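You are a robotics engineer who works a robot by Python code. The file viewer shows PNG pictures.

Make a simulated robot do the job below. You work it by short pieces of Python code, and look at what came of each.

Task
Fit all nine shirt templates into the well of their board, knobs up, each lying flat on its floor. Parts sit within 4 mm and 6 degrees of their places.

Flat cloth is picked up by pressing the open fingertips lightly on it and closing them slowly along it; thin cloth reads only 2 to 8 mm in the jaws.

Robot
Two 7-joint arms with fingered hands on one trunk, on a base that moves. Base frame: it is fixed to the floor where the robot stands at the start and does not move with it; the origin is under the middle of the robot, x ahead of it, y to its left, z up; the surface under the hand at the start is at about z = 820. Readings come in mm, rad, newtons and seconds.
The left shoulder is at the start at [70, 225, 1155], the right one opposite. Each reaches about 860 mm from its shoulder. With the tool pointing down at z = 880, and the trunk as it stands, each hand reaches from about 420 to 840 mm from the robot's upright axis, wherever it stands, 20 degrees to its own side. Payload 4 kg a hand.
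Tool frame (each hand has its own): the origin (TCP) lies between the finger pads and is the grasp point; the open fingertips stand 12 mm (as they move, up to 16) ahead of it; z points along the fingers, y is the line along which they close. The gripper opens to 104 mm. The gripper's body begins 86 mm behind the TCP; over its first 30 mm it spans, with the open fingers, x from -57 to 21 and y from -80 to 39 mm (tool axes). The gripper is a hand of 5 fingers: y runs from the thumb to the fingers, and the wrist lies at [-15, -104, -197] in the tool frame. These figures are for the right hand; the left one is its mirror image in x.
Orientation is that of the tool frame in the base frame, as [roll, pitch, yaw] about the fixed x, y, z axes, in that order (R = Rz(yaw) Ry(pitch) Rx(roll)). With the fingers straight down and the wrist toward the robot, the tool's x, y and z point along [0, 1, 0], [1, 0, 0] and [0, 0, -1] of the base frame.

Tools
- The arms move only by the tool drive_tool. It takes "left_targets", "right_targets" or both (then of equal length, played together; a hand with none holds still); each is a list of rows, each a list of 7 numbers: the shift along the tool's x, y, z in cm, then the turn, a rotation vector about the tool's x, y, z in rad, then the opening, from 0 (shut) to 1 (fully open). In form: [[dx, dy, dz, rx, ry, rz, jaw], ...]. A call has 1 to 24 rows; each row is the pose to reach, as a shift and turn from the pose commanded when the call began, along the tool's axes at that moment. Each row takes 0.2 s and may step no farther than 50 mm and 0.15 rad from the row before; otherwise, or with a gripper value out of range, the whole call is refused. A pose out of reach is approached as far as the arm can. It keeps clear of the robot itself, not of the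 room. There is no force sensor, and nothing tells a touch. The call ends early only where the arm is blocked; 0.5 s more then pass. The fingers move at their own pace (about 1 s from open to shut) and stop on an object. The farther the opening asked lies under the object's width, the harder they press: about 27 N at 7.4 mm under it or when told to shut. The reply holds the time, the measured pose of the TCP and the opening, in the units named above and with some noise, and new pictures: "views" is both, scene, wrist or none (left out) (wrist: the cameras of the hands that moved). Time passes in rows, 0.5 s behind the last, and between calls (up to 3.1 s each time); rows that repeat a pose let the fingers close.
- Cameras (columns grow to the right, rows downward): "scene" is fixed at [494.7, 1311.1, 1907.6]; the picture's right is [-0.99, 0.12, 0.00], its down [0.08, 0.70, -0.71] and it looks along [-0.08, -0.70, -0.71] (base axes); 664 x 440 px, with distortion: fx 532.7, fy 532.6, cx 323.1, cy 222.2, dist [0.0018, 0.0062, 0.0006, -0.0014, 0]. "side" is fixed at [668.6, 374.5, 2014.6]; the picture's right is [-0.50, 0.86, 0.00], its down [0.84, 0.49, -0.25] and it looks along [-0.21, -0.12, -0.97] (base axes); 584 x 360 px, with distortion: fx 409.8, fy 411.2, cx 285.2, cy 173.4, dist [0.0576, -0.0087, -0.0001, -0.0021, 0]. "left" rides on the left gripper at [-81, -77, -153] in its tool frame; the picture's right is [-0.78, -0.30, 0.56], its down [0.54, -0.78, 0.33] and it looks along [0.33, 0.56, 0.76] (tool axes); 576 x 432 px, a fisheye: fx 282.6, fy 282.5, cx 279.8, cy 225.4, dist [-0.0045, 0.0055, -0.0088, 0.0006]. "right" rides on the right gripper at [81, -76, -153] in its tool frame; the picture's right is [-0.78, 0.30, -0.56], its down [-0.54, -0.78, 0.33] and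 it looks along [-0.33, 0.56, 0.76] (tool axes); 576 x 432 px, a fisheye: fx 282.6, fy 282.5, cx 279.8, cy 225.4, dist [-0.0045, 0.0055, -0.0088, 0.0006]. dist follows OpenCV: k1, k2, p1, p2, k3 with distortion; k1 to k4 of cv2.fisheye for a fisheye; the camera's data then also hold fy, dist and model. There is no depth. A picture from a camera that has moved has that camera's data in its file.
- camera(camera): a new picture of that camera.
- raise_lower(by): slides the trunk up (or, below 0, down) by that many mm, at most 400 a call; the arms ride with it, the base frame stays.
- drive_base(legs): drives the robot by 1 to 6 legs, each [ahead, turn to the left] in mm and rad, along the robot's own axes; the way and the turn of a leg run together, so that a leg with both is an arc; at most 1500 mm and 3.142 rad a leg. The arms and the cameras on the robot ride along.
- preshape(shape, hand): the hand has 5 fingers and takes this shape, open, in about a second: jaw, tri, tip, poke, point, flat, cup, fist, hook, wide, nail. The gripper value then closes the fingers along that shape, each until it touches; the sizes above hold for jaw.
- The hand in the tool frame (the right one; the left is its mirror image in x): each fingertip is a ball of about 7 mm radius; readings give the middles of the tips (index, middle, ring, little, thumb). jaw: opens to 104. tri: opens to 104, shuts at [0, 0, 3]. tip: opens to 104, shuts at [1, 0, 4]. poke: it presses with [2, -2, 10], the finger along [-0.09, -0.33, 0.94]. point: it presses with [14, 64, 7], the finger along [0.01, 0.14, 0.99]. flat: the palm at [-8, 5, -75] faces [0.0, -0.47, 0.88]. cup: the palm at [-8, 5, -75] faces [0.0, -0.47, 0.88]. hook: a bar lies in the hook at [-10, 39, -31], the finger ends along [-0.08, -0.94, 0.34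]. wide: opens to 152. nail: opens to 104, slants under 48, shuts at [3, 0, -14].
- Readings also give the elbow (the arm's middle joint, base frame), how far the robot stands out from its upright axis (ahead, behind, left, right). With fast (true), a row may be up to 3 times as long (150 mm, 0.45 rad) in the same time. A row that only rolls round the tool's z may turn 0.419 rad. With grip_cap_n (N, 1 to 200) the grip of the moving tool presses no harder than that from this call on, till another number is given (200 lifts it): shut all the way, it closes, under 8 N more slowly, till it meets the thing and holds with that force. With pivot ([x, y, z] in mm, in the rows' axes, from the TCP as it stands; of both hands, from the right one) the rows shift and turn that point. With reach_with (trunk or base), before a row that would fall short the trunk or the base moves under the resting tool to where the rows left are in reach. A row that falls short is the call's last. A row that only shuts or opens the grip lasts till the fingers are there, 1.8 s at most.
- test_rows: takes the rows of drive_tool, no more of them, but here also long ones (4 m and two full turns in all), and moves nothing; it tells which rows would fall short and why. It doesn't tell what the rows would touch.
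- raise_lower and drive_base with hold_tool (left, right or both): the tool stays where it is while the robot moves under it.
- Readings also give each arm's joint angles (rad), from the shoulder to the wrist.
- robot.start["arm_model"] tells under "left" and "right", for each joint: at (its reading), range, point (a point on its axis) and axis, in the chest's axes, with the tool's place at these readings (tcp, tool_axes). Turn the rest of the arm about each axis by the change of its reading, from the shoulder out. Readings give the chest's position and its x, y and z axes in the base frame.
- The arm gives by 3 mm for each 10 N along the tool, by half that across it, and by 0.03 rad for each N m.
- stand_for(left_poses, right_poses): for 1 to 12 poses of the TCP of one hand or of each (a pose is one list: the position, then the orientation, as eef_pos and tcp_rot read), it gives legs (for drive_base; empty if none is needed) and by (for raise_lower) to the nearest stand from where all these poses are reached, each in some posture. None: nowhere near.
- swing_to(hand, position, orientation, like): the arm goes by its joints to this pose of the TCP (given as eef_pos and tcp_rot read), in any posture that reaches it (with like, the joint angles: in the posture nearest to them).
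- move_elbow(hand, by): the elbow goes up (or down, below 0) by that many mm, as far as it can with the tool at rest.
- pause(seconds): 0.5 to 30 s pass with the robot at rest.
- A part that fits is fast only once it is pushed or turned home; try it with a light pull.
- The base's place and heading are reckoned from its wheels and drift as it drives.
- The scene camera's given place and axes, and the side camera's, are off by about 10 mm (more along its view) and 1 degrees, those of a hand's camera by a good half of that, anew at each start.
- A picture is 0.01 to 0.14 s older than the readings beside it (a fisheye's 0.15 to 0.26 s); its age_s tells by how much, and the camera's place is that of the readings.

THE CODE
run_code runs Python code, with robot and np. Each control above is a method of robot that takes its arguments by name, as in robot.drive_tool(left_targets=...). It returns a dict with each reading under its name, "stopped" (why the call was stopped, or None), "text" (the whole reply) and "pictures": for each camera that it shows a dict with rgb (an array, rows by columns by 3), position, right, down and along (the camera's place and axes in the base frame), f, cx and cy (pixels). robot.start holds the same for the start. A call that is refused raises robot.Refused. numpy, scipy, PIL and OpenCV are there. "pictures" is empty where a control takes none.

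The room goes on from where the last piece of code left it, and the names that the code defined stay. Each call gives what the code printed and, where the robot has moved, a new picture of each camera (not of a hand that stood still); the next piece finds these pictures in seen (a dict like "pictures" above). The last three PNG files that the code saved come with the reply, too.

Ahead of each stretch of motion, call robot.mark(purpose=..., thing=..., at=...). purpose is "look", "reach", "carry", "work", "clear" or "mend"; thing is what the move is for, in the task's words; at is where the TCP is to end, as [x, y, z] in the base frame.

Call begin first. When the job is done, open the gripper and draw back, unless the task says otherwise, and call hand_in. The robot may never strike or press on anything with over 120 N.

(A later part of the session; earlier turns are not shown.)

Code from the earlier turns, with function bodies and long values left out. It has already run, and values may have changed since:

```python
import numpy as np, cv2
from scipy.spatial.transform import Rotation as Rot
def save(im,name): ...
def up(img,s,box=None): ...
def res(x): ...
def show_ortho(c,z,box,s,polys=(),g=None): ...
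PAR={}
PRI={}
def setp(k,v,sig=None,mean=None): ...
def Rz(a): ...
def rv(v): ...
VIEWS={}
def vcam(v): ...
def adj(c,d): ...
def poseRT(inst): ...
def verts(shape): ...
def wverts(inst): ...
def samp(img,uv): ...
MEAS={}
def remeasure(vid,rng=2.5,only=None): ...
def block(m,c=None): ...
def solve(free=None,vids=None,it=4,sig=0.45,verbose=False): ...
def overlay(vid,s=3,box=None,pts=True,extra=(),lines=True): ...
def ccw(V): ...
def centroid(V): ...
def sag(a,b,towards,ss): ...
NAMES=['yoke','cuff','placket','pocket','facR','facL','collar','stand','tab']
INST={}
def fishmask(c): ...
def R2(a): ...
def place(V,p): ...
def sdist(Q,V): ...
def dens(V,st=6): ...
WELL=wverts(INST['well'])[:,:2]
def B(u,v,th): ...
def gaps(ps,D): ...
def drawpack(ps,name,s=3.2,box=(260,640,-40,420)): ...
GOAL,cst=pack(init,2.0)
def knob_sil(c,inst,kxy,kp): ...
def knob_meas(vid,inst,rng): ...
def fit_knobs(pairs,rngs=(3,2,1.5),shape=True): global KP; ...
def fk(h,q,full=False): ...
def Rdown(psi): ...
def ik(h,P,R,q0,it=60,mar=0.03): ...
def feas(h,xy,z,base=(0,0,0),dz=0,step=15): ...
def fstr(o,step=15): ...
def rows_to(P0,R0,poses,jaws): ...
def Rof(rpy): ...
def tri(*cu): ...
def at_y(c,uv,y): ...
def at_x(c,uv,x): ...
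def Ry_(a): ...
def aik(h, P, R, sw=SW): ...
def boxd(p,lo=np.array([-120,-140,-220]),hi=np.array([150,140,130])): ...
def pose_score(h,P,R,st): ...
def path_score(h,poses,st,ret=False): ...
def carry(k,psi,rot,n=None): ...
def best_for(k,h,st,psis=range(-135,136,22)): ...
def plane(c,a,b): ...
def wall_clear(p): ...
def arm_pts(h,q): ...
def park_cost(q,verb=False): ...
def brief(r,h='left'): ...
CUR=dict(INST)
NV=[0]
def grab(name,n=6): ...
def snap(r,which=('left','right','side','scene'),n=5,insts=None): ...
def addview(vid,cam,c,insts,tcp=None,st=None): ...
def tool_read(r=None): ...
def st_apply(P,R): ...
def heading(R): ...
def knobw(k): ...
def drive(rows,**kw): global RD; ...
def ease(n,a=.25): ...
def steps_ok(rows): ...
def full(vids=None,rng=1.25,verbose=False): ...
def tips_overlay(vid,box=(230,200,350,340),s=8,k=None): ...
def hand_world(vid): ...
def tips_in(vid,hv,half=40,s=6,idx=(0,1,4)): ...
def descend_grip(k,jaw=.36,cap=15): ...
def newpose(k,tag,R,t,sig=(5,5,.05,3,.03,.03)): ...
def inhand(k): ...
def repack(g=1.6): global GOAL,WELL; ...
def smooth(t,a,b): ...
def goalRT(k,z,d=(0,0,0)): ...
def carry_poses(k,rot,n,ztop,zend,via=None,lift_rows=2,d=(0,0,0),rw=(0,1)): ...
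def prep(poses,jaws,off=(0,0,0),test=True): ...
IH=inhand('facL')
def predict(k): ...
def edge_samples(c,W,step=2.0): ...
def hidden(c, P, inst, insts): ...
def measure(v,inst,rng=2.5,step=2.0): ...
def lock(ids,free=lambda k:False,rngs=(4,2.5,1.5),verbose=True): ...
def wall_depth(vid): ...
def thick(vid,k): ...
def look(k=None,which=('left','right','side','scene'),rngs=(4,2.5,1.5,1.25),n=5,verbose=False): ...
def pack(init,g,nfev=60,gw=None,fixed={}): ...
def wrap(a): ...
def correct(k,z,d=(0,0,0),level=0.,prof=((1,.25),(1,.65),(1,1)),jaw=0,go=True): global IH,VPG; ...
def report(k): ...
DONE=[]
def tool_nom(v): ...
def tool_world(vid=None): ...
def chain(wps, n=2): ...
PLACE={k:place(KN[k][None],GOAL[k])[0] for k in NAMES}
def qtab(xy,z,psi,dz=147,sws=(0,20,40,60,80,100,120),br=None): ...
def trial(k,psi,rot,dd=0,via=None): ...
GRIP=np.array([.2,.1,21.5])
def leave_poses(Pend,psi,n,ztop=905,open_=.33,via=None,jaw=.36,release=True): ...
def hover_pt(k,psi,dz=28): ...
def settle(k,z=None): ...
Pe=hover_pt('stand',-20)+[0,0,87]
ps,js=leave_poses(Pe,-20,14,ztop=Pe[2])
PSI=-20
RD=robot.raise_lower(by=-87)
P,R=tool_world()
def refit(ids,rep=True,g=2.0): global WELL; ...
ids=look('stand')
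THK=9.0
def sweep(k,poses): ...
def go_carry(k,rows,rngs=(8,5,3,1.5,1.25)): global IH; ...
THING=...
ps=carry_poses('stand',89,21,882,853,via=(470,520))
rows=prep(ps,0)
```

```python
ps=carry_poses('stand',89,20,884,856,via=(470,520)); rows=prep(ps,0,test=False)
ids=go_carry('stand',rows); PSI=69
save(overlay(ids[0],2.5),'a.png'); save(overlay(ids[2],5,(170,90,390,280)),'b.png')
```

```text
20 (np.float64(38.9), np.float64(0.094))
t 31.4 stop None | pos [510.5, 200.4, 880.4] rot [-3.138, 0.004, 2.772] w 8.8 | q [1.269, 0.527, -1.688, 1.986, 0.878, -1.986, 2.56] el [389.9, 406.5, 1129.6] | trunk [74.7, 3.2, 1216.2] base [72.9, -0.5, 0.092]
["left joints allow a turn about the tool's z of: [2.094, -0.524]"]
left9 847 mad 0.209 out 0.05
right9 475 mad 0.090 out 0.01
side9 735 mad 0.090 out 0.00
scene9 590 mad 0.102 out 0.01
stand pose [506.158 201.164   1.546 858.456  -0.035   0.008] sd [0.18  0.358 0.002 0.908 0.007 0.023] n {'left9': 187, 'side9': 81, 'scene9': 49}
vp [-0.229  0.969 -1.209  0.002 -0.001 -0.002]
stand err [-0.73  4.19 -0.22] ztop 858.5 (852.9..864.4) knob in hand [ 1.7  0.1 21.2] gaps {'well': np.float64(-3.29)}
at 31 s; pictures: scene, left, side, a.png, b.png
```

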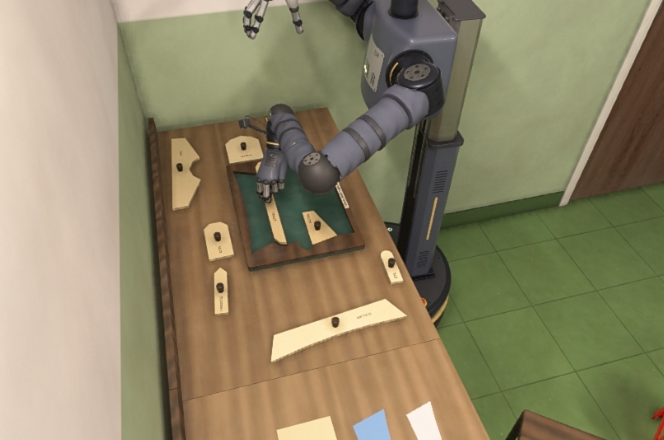

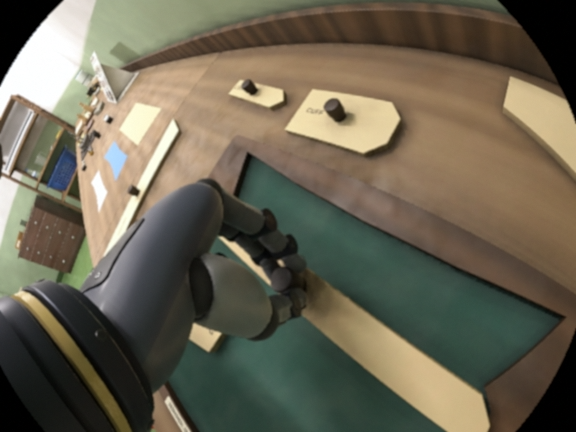

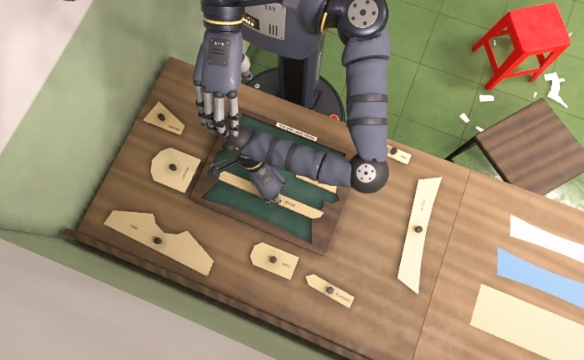

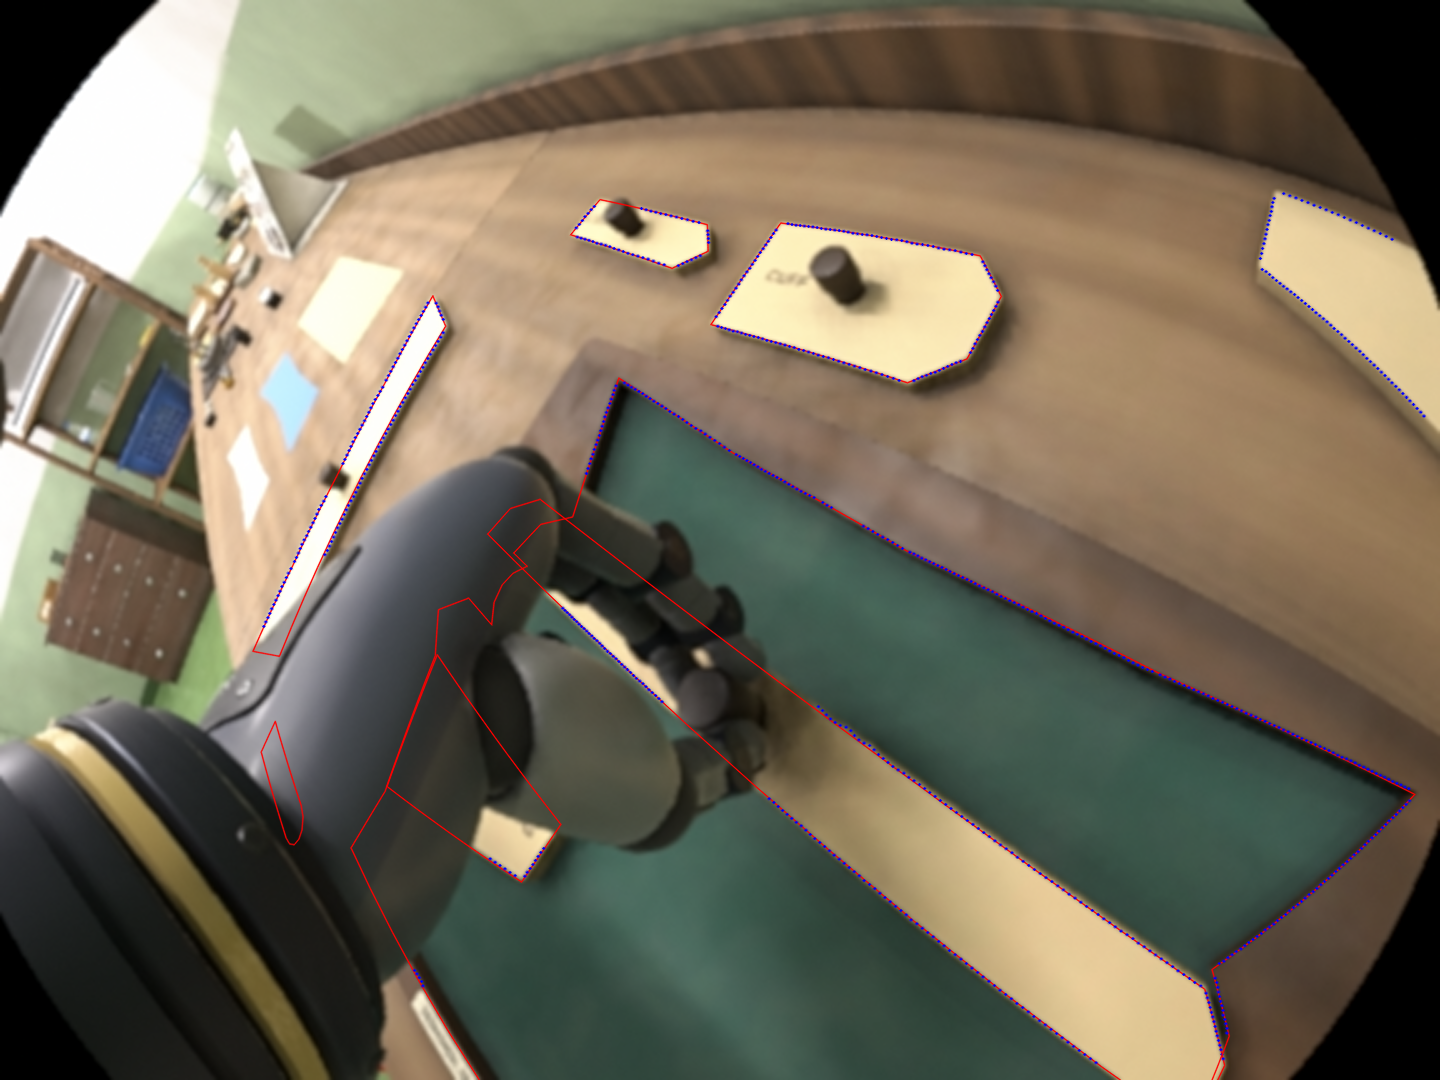

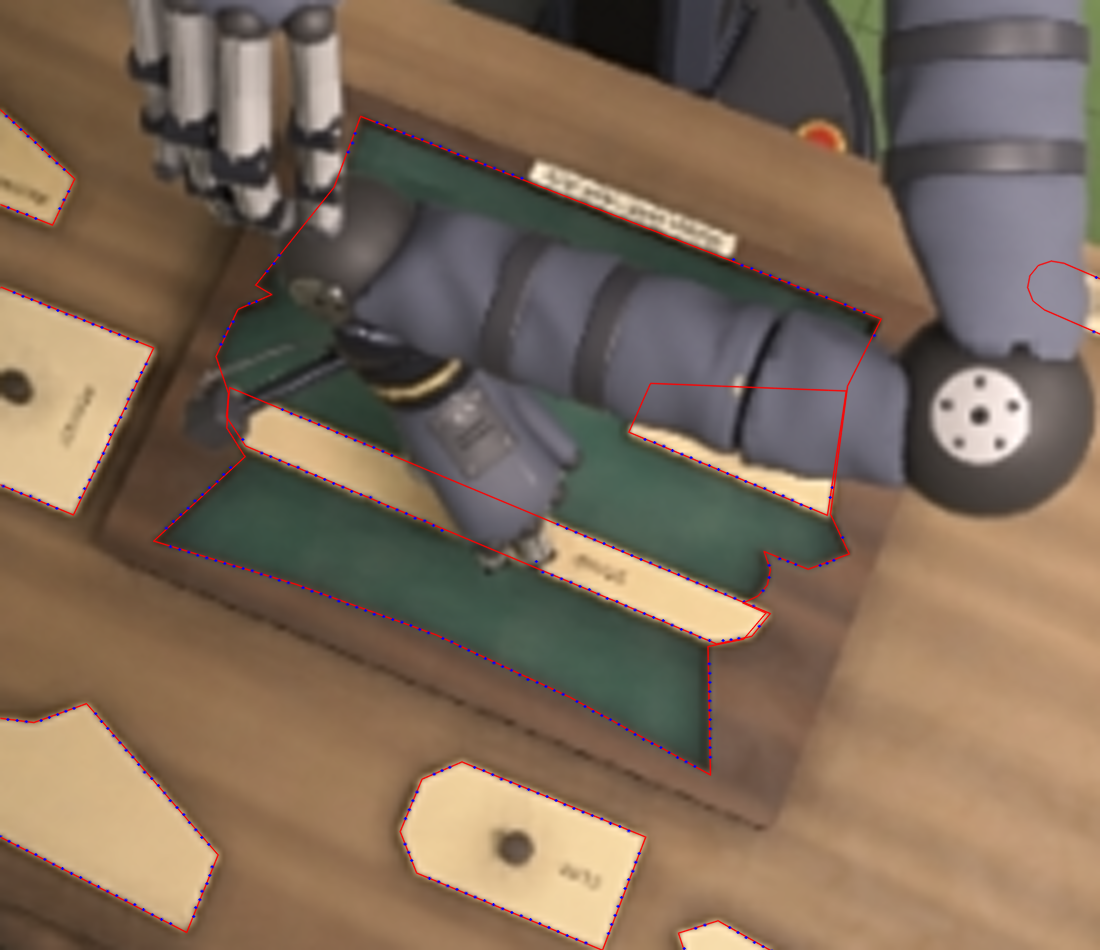

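```python
PRI['zw']=(PAR['zr'].copy(),np.array([1.]))
refit(ids+['left8','left7']); solve(free=lambda k:False or k=='zw',vids=ids+['left8','left7'],it=1,verbose=True)
print(PAR[CUR['stand'][1]]); report('stand')
def resplot(vid,s=2.5,gain=40):
    im=overlay(vid,s,pts=False,lines=False)
    for (v,i),m in MEAS.items():
        if v!=vid: continue
        r=block(m)[0]
        for q,n,e,w in zip(m['q'],m['n'],r,m['w']):
            a=(q+.5)*s-.5; b=a-n*e*gain; cv2.line(im,tuple(int(x) for x in a),tuple(int(x) for x in b),(255,0,0) if w>.3 else (0,120,255),1,cv2.LINE_AA)
    return im
save(resplot('left9'),'a.png')
```

```text
yoke-well 0.59; pocket-well 56.22; pocket-yoke 0.60; pocket-stand 1.63; pocket-tab 1.72; collar-well 1.19; collar-stand 2.12; stand-well 0.77; stand-tab 2.09; cuff-well 0.79; cuff-pocket 1.77; cuff-stand 1.82; cuff-facR 1.96; placket-well 0.95; placket-pocket 1.71; placket-tab 1.95; tab-well 1.04; facL-well 1.40; facL-yoke 1.86; facL-pocket 1.82; facL-placket 1.94; facR-well 1.03; facR-yoke 1.89; facR-pocket 1.51
zt,zr,zw [824.207] [836.126] [836.262] [0.461] cam [-3.321 -2.099 -0.735 -0.002 -0.    -0.006]
left7 542 mad 0.122 out 0.01
left8 558 mad 0.128 out 0.01
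left9 840 mad 0.137 out 0.01
right9 476 mad 0.085 out 0.00
side9 735 mad 0.091 out 0.00
scene9 587 mad 0.105 out 0.01
[506.307 200.867   1.545 859.063  -0.037   0.011]
stand err [-0.58  4.12 -0.28] ztop 859.1 (853.3..865.2) knob in hand [ 1.6  0.5 20.8] gaps {'well': np.float64(-3.31)}
at 31 s; pictures: a.png
```

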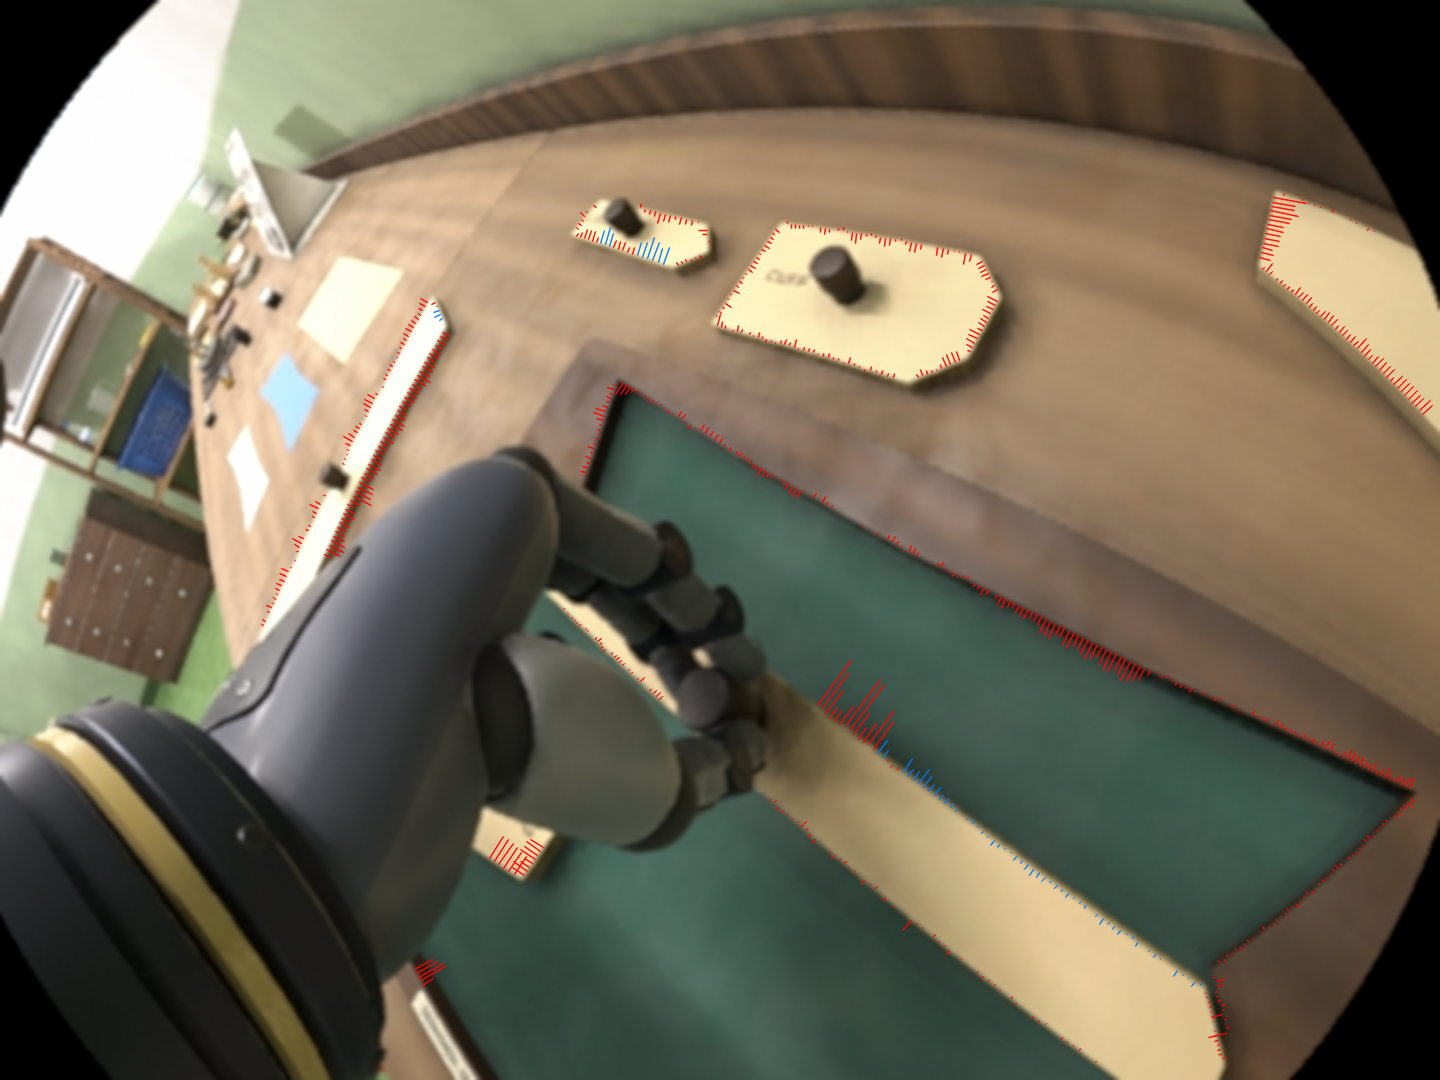

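```python
def correct(k,z,d=(0,0,0),level=0.,prof=((1,.25),(1,.65),(1,1)),jaw=0,go=True,sig=(1.5,1.5,.02,1.,.015,.015)):
    P,R=tool_world(); Rp,t=poseRT(CUR[k]); p=PAR[CUR[k][1]]; g=GOAL[k]+d; lv=np.broadcast_to(level,2)
    da=wrap(g[2]-p[2]); w=np.array([-p[4]*lv[0],-p[5]*lv[1],da]); dt=np.r_[g[:2]-t[:2],z-t[2]]; print('correct',dt,'deg',np.degrees(w))
    poses=[(t+dt*[a,a,b]+rv(w*a)@(P-t),rv(w*a)@R) for a,b in prof]
    rows=rows_to(P,R,poses,[jaw]*len(poses))
    if not go: return rows
    global IH; IH=inhand(k); drive(rows); Pn,Rn=poses[-1]; newpose(k,NV[0]+1,Rn@IH[0],Pn+Rn@IH[1],sig)
correct('stand',848.3,level=(1,.5),prof=((.6,.3),(1,.7),(1,1))); ids=look('stand',rngs=(3,2,1.25),verbose=True); report('stand')
save(overlay(ids[0],5,(330,270,576,432)),'a.png'); save(overlay(ids[2],8,(190,140,350,250)),'b.png')
```

```text
correct [  0.579  -4.12  -10.763] deg [ 2.128 -0.323  0.278]
t 32.4 stop None | pos [510.2, 194.7, 869.0] rot [3.109, -0.008, 2.769] w 8.8 | q [1.333, 0.471, -1.806, 1.951, 0.922, -1.943, 2.627] el [405.3, 392.4, 1141.3] | trunk [74.8, 3.6, 1215.5] base [73.0, -0.5, 0.092]
["left joints allow a turn about the tool's z of: [2.094, -0.349]"]
left10 829 mad 0.148 out 0.01
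right10 466 mad 0.083 out 0.01
side10 733 mad 0.091 out 0.00
scene10 591 mad 0.101 out 0.01
stand pose [506.495 197.063   1.543 847.773   0.001   0.007] sd [0.141 0.296 0.001 0.606 0.006 0.013] n {'left10': 184, 'side10': 85, 'scene10': 47}
vp [-0.837  1.132 -0.561 -0.    -0.001 -0.002]
stand err [-0.39  0.32 -0.41] ztop 847.8 (847.4..848.2) knob in hand [ 1.5  0.3 20.6] gaps {'well': np.float64(0.26)}
at 32 s; pictures: scene, left, side, a.png, b.png
```

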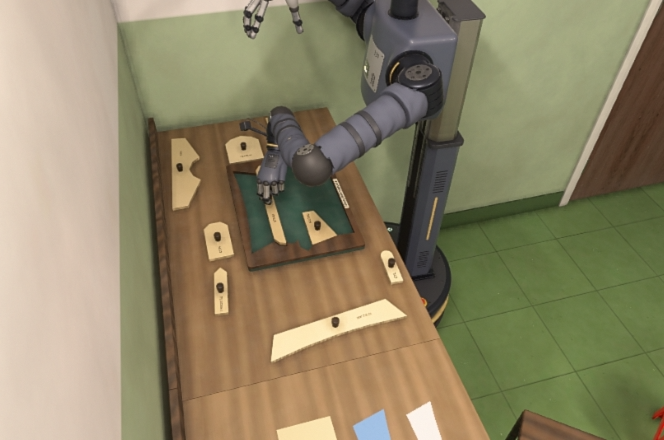

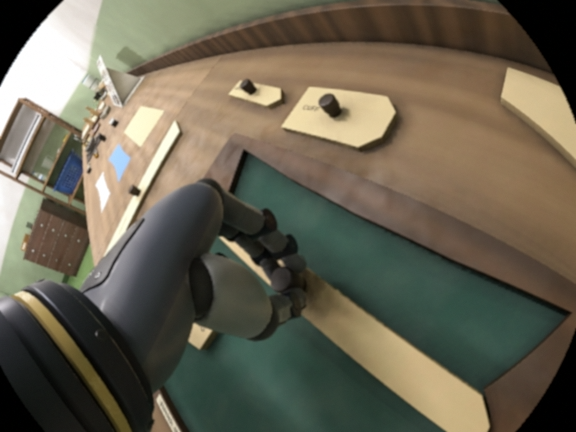

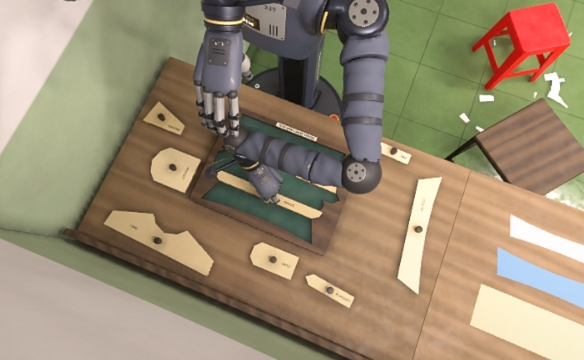

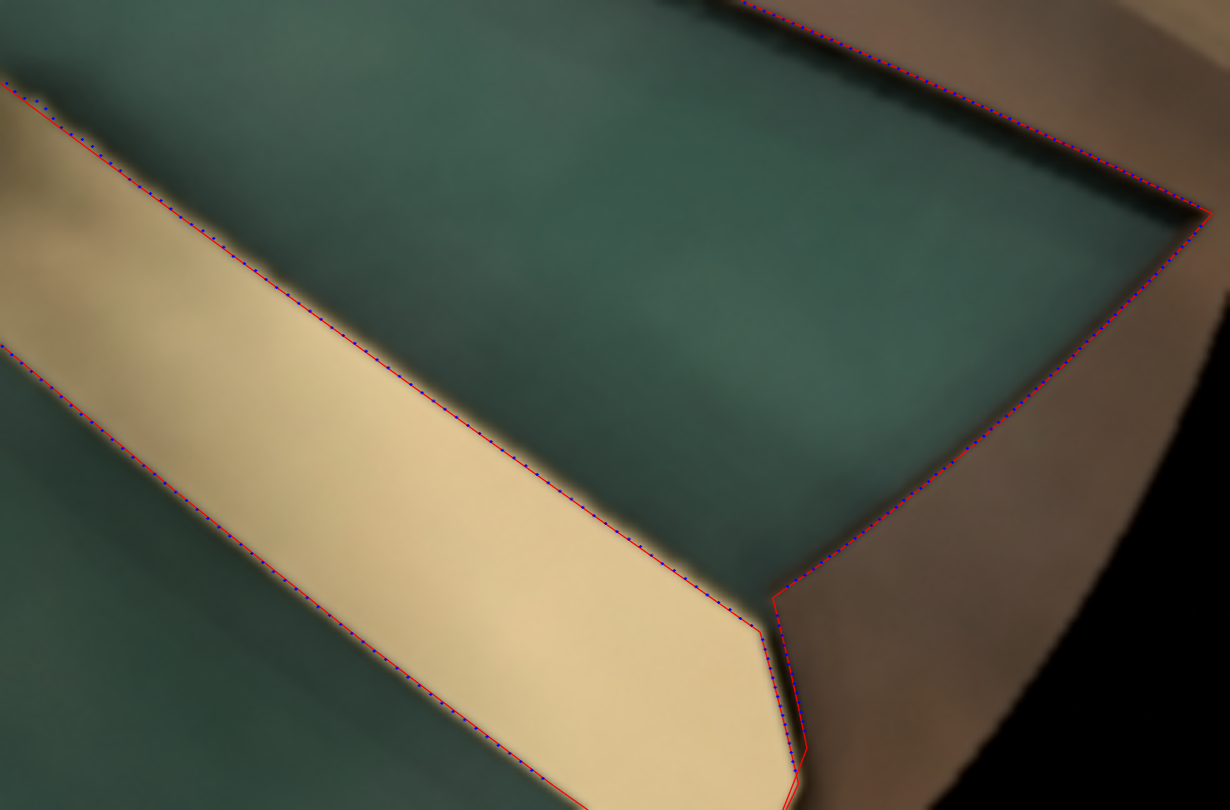

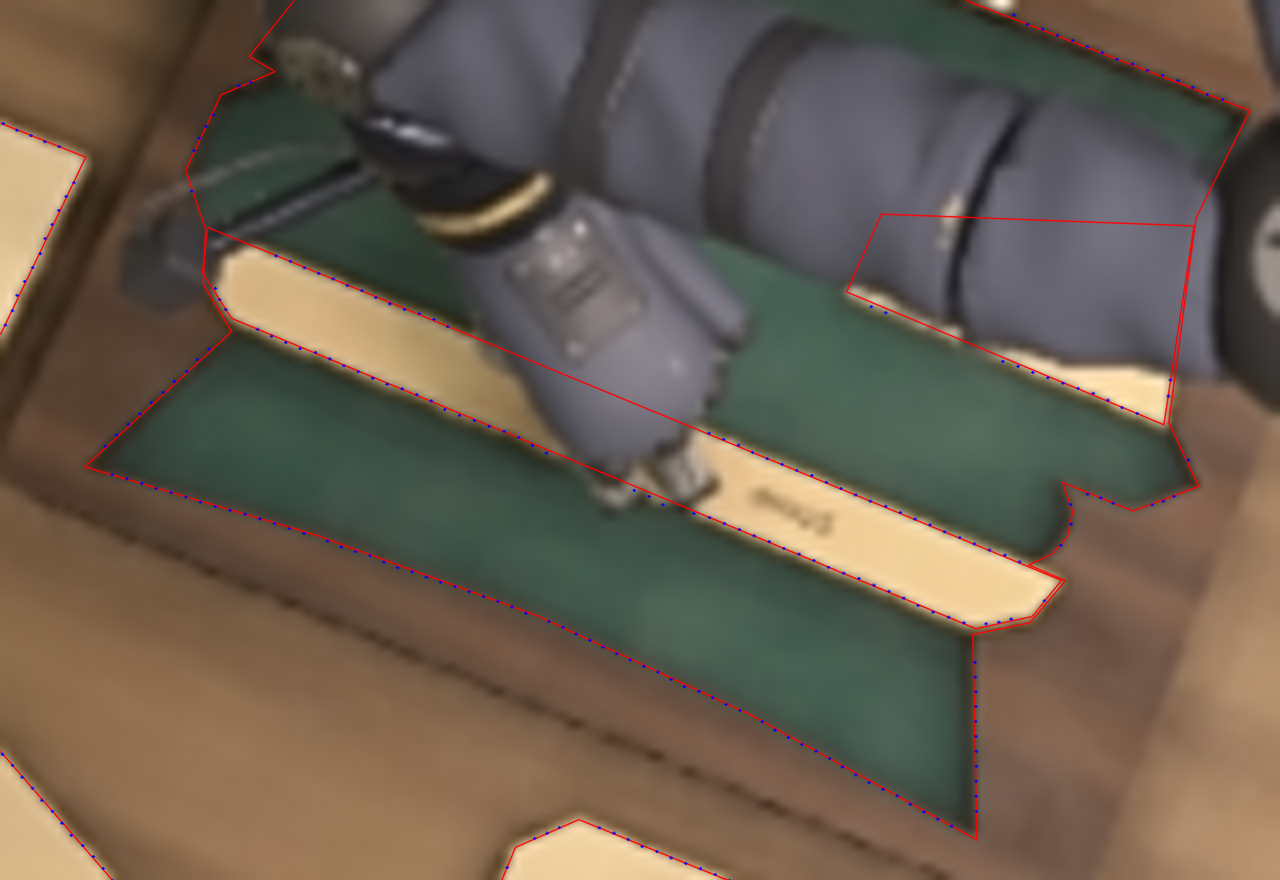

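```python
correct('stand',836.2,d=(-.7,-.2,np.radians(-.2)),prof=((1,.15),(1,.45),(1,.8),(1,1))); ids=look('stand',rngs=(3,2,1.25),verbose=True); report('stand')
save(overlay(ids[0],5,(330,270,576,432),lines=False),'a.png'); save(overlay(ids[3],8,(230,160,350,270),lines=False,pts=False),'b.png')
```

```text
correct [ -0.31   -0.517 -11.573] deg [-0.    -0.     0.213]
t 33.4 stop None | pos [509.9, 192.6, 861.9] rot [3.108, -0.004, 2.78] w 9.8 | q [1.367, 0.45, -1.868, 1.936, 0.951, -1.901, 2.67] el [408.0, 388.0, 1147.0] | trunk [74.2, 2.6, 1215.0] base [72.9, -0.5, 0.092]
["left joints allow a turn about the tool's z of: [2.094, -0.349]"]
left11 832 mad 0.128 out 0.01
right11 439 mad 0.094 out 0.01
side11 734 mad 0.091 out 0.00
scene11 595 mad 0.100 out 0.02
stand pose [504.943 196.081   1.562 838.346   0.005   0.024] sd [0.16  0.281 0.001 0.658 0.006 0.013] n {'left11': 186, 'side11': 86, 'scene11': 47}
vp [-0.889  0.373  1.624  0.001 -0.    -0.002]
stand err [-1.94 -0.67  0.69] ztop 838.3 (836.7..840.1) knob in hand [ 2.7  0.6 22.3] gaps {'well': np.float64(-2.31)}
at 33 s; pictures: scene, left, side, a.png, b.png
```

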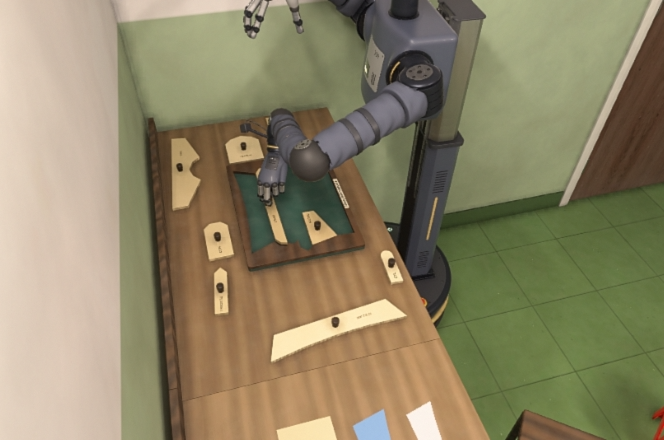

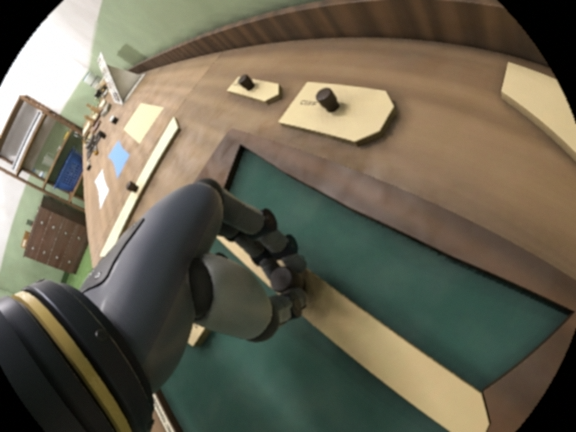

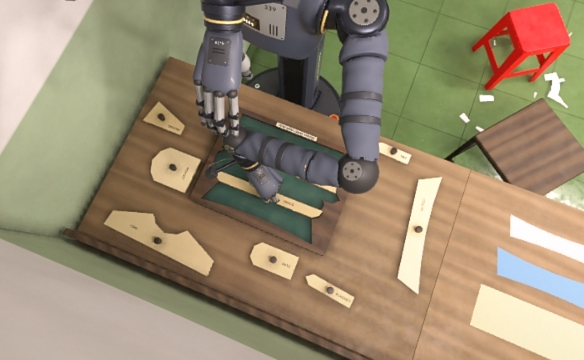

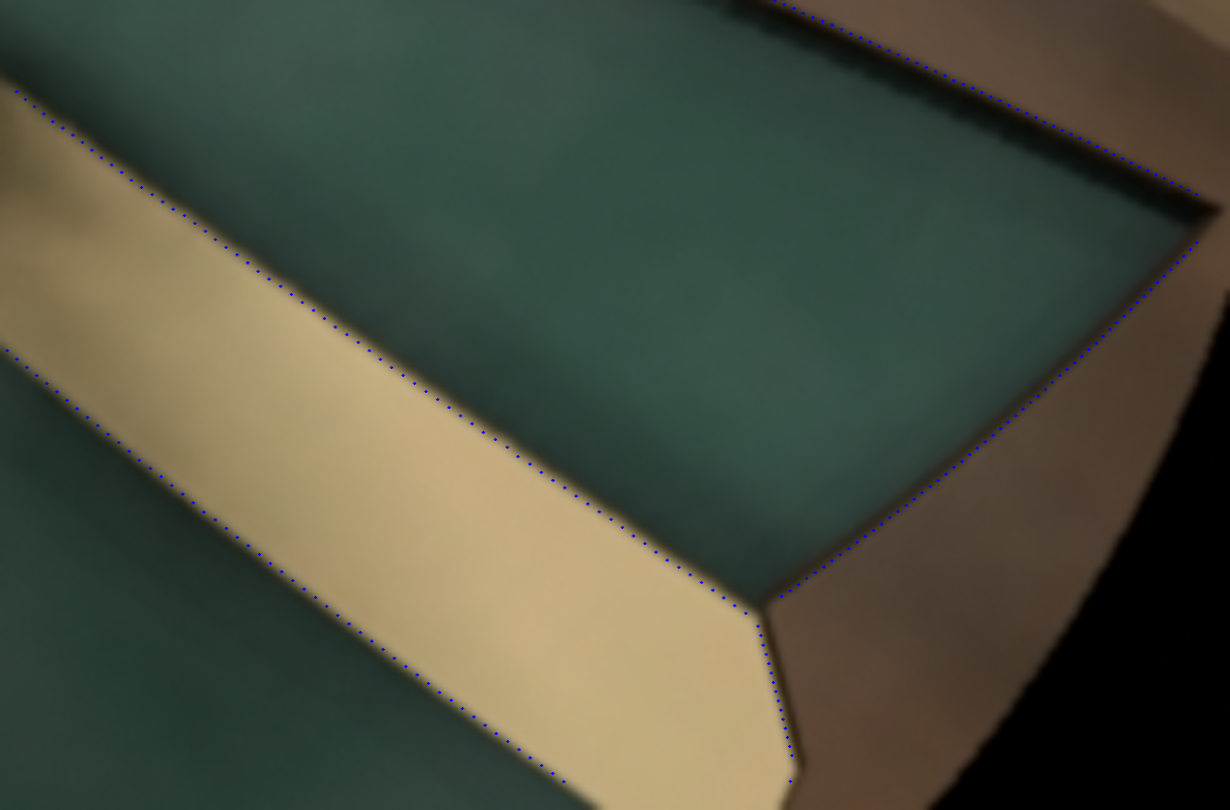

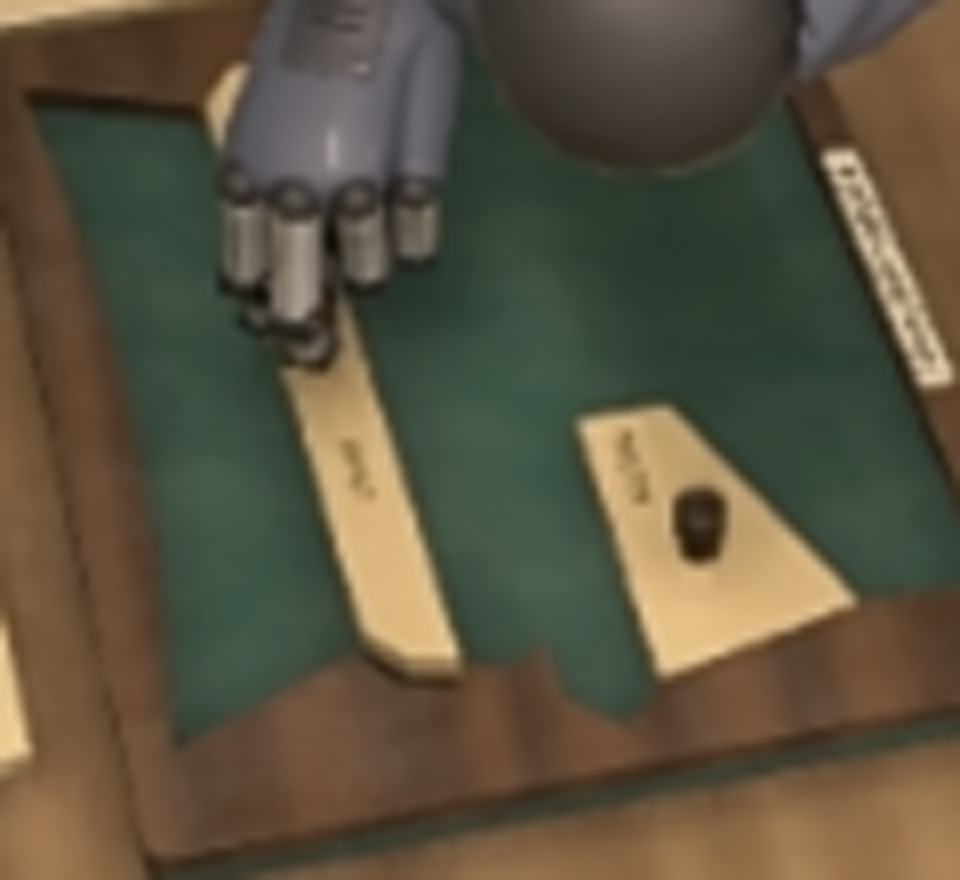

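```python
key=CUR['stand'][1]; PAR[key][3:]=[840.6,.027,-.004]; PRI[key]=(PAR[key].copy(),np.array([3,3,.03,1.5,.01,.02]))
sd=lock(ids,lambda q:q==key,(2,1.5,1.25)); print(PAR[key],sd[key]); report('stand'); print(tool_world()[0],tool_world('left10')[0],heading(tool_world()[1]),heading(tool_world('left10')[1]))
def gapview(k,name,s=3.2,box=(260,640,-40,420)):
    ps={l:PAR[CUR[l][1]][:3] for l in DONE+[k]}; drawpack(ps,name,s,box)
gapview('stand','a.png',4,(440,560,0,400))
save(np.concatenate([overlay(ids[2],14,(295,195,345,230),lines=False,pts=False),overlay(ids[2],14,(295,195,345,230))],1),'b.png')
save(np.concatenate([overlay(ids[3],14,(260,220,310,255),lines=False,pts=False),overlay(ids[3],14,(260,220,310,255))],1),'c.png')
```

```text
left11 829 mad 0.123 out 0.01
right11 440 mad 0.093 out 0.01
side11 735 mad 0.090 out 0.00
scene11 596 mad 0.105 out 0.02
[505.447 195.927   1.558 840.73    0.026   0.004] [0.165 0.32  0.001 0.749 0.006 0.017]
stand err [-1.44 -0.82  0.44] ztop 840.7 (836.3..845.1) knob in hand [ 2.2  0.7 20. ] gaps {'well': np.float64(-1.12)}
[507.754 193.459 860.676] [508.278 195.219 868.369] 69.23217152509729 68.74282854797458
at 33 s; pictures: a.png, b.png, c.png
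```

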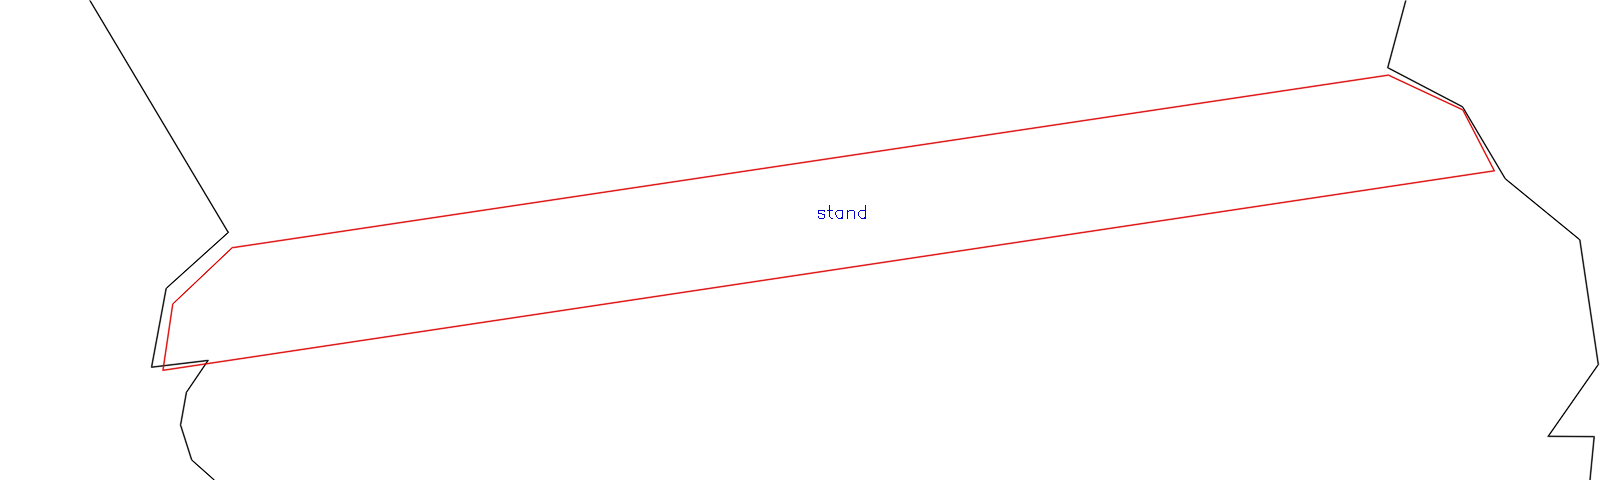

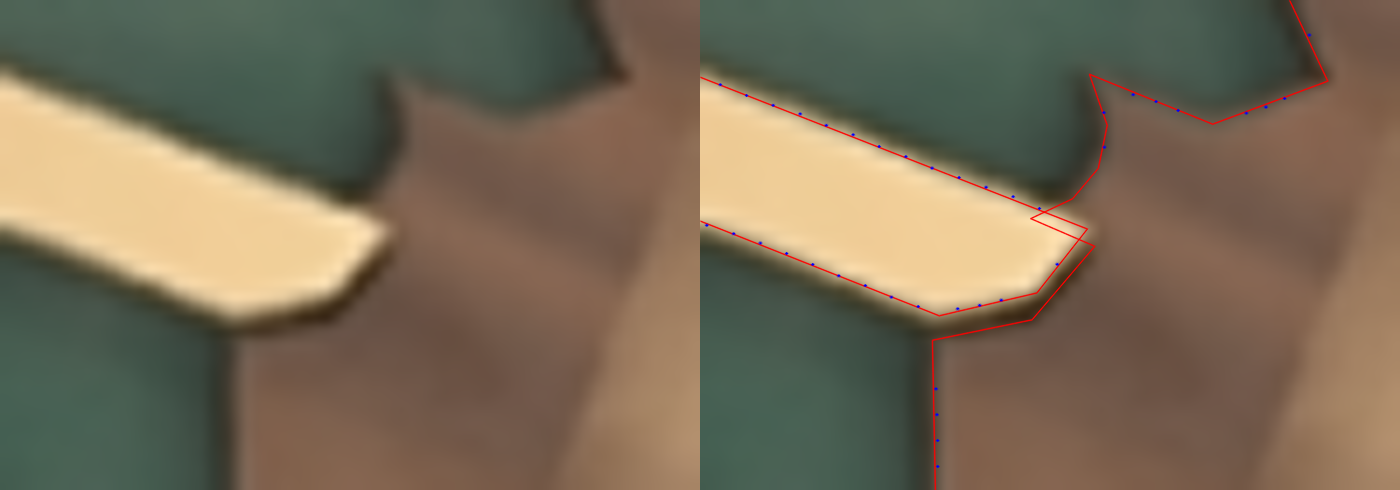

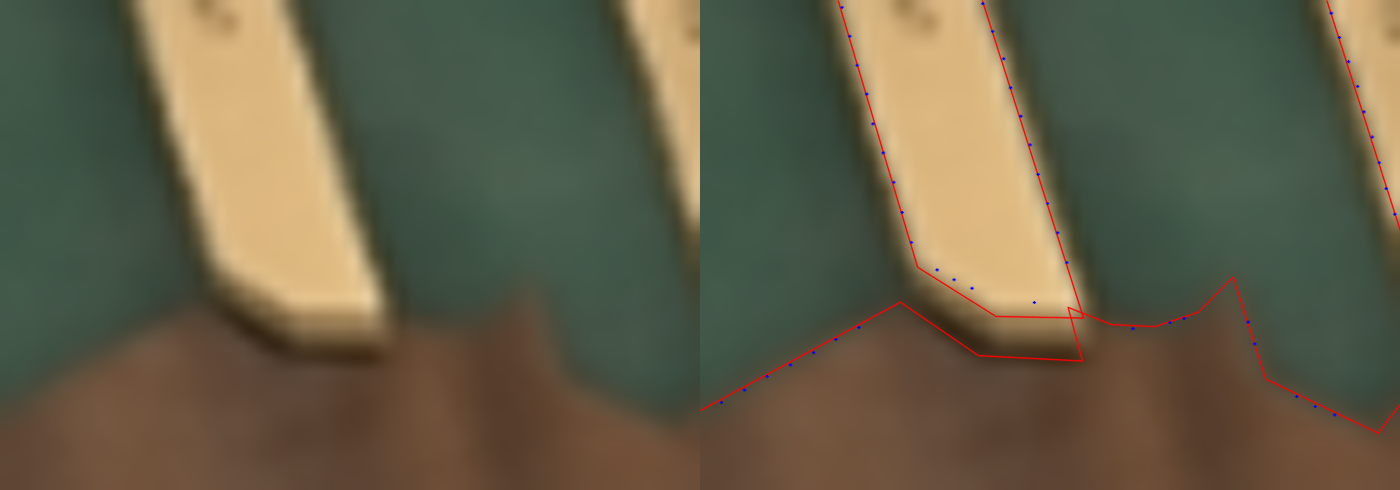

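```python
def nudge(k,steps,jaw=0):
    # steps: (dx,dy,dz,deg) in the world about the piece's centre, from the commanded pose
    P,R=tool_world(); Rp,t=poseRT(CUR[k])
    poses=[(t+np.array(s[:3])+Rz(np.radians(s[3]))@(P-t),Rz(np.radians(s[3]))@R) for s in steps]
    return drive(rows_to(P,R,poses,[jaw]*len(poses)))
def seated_guess(k,sig=(2,2,.02,1.5,.012,.015)):
    g=GOAL[k]; newpose(k,NV[0]+1,Rz(g[2]),np.r_[g[:2],PAR['zr'][0]],sig)
robot.mark(purpose='mend',thing='stand template',at=[509,195,857])
nudge('stand',[(.8,.4,2,-.3),(1.6,.8,2,-.5),(2.4,.9,1.5,-.6),(2.2,.9,0,-.6)])
seated_guess('stand'); ids=look('stand',rngs=(3,2,1.25)); report('stand'); print(tool_world()[0])
save(np.concatenate([overlay(ids[2],14,(295,195,345,230),lines=False,pts=False),overlay(ids[3],14,(260,220,310,255),lines=False,pts=False)],1),'b.png')
save(overlay(ids[0],5,(330,270,576,432),lines=False),'a.png')
```

```text
t 34.5 stop None | pos [511.5, 193.0, 860.3] rot [3.106, -0.003, 2.771] w 10.0 | q [1.368, 0.452, -1.869, 1.934, 0.944, -1.895, 2.658] el [408.0, 388.0, 1147.0] | trunk [74.0, 2.5, 1214.9] base [72.9, -0.5, 0.092]
["left joints allow a turn about the tool's z of: [2.094, -0.524]"]
stand pose [505.933 196.779   1.561 839.723   0.002   0.017] sd [0.169 0.293 0.002 0.734 0.006 0.014] n {'left12': 174, 'side12': 85, 'scene12': 46}
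vp [-1.065 -0.126 -0.434 -0.    -0.002 -0.003]
stand err [-0.95  0.03  0.64] ztop 839.7 (838.8..840.8) knob in hand [ 3.5  0.5 20.8] gaps {'well': np.float64(-1.1)}
[509.473 193.949 860.441]
at 35 s; pictures: scene, side, b.png, a.png
```

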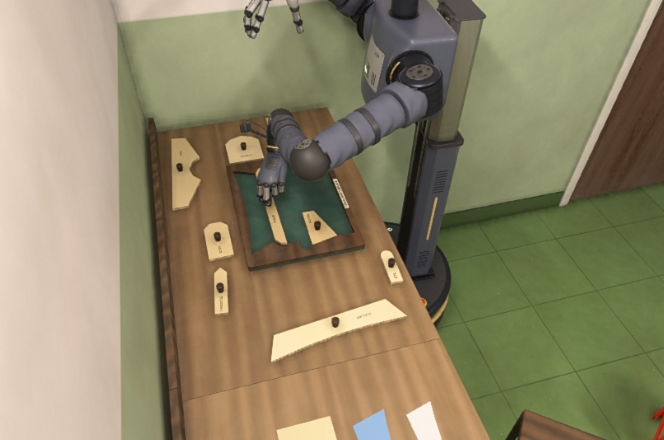

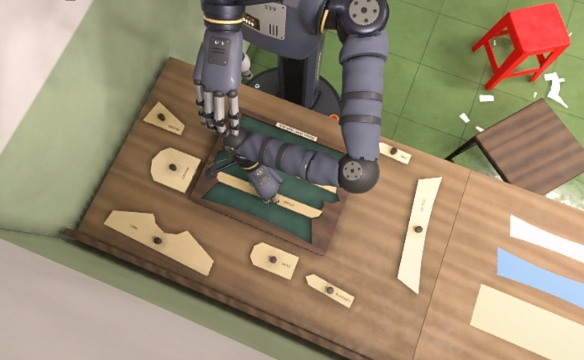

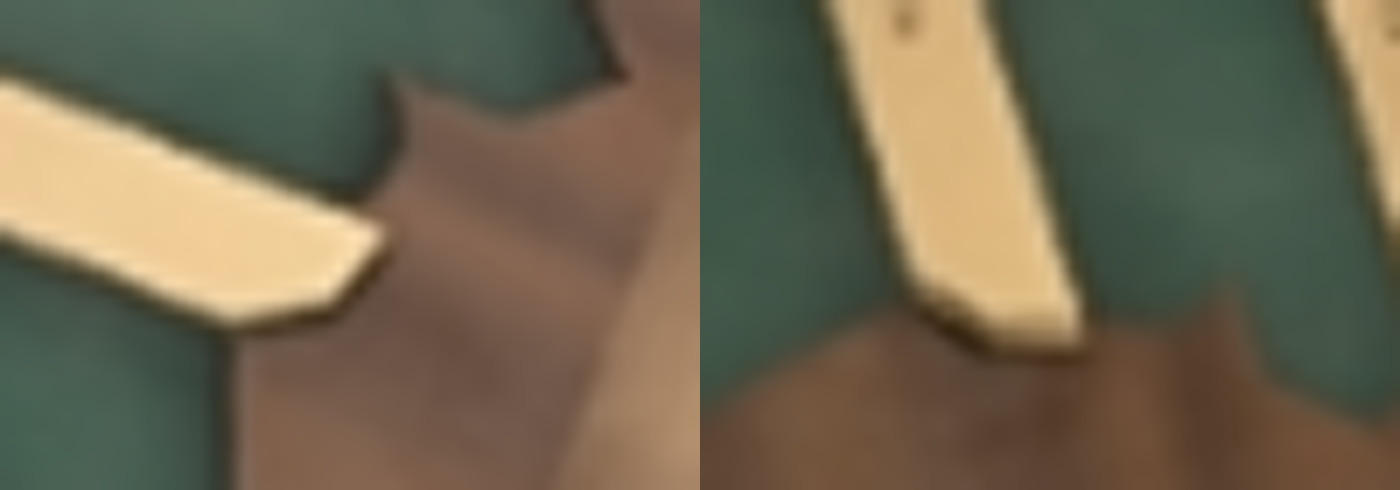

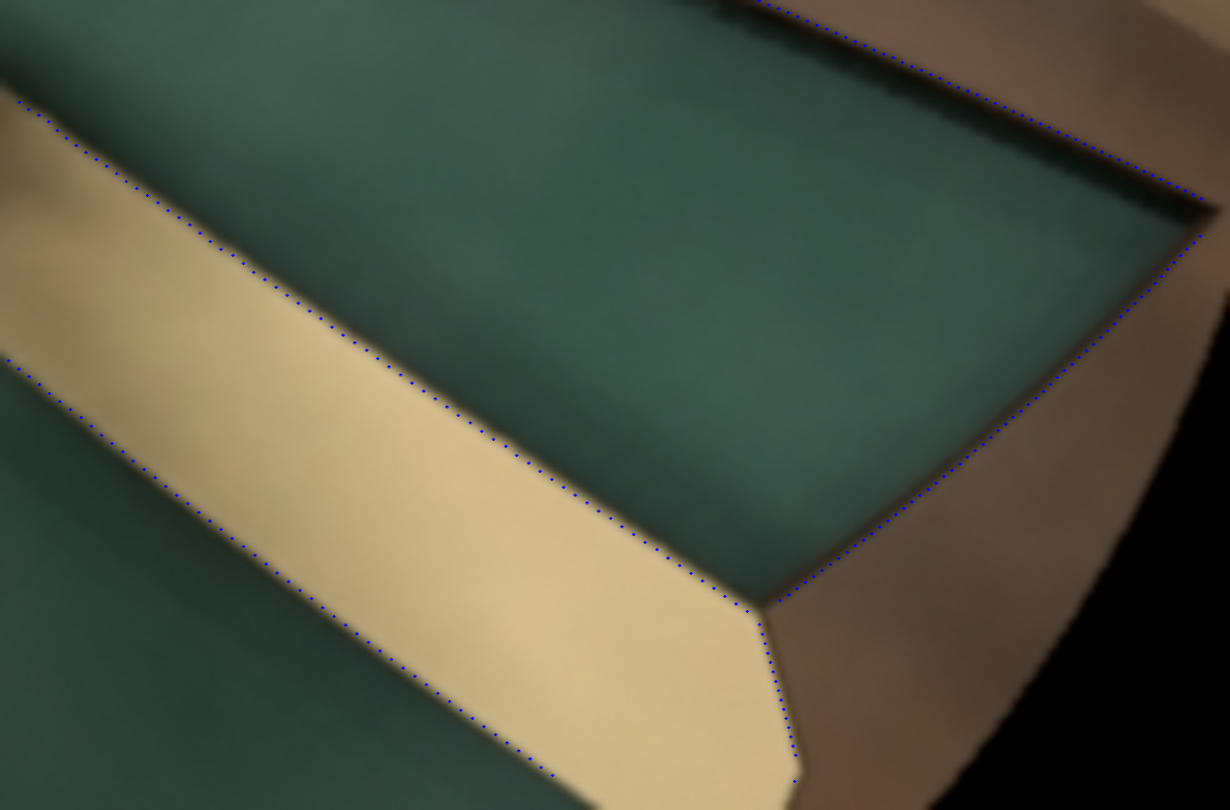

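```python
key=CUR['stand'][1]; PAR[key][3:]=[840.,.024,.02]; PRI[key]=(PAR[key].copy(),np.array([3,3,.03,1.5,.01,.05]))
sd=lock(ids,lambda q:q==key,(2,1.5,1.25)); print(PAR[key],sd[key]); report('stand'); print(wverts(CUR['stand']).round(1)); print(RD['left_fingertips'])
gapview('stand','a.png',4,(440,560,0,400))
save(np.concatenate([np.concatenate([overlay(v,14,(260,220,310,255),lines=l,pts=l) for v in ('scene10','scene11','scene12')],1) for l in (False,True)],0),'c.png')
save(np.concatenate([up(VIEWS[v]['img'],6,(240,230,340,330)) for v in ('left10','left11','left12')],1)*1.5,'b.png')
```

```text
left12 823 mad 0.138 out 0.01
right12 441 mad 0.085 out 0.02
side12 730 mad 0.090 out 0.00
scene12 594 mad 0.109 out 0.02
[506.442 196.52    1.557 841.35    0.015   0.053] [0.144 0.335 0.001 0.757 0.006 0.031]
stand err [-0.44 -0.23  0.43] ztop 841.4 (837.3..845.8) knob in hand [ 2.9  0.5 19.2] gaps {'well': np.float64(-0.02)}
[[518.3  27.2 838.2]
 [533.5  35.  837.5]
 [542.2  53.6 837.3]
 [499.3 342.7 843.9]
 [485.3 357.5 844.8]
 [468.7 360.  845.8]]
[[-9.9, 8.8, 3.7], [8.8, 11.7, 4.0], [25.8, -4.9, -65.7], [36.8, -5.2, -70.6], [0.8, -13.0, 1.2]]
at 35 s; pictures: a.png, b.png
```

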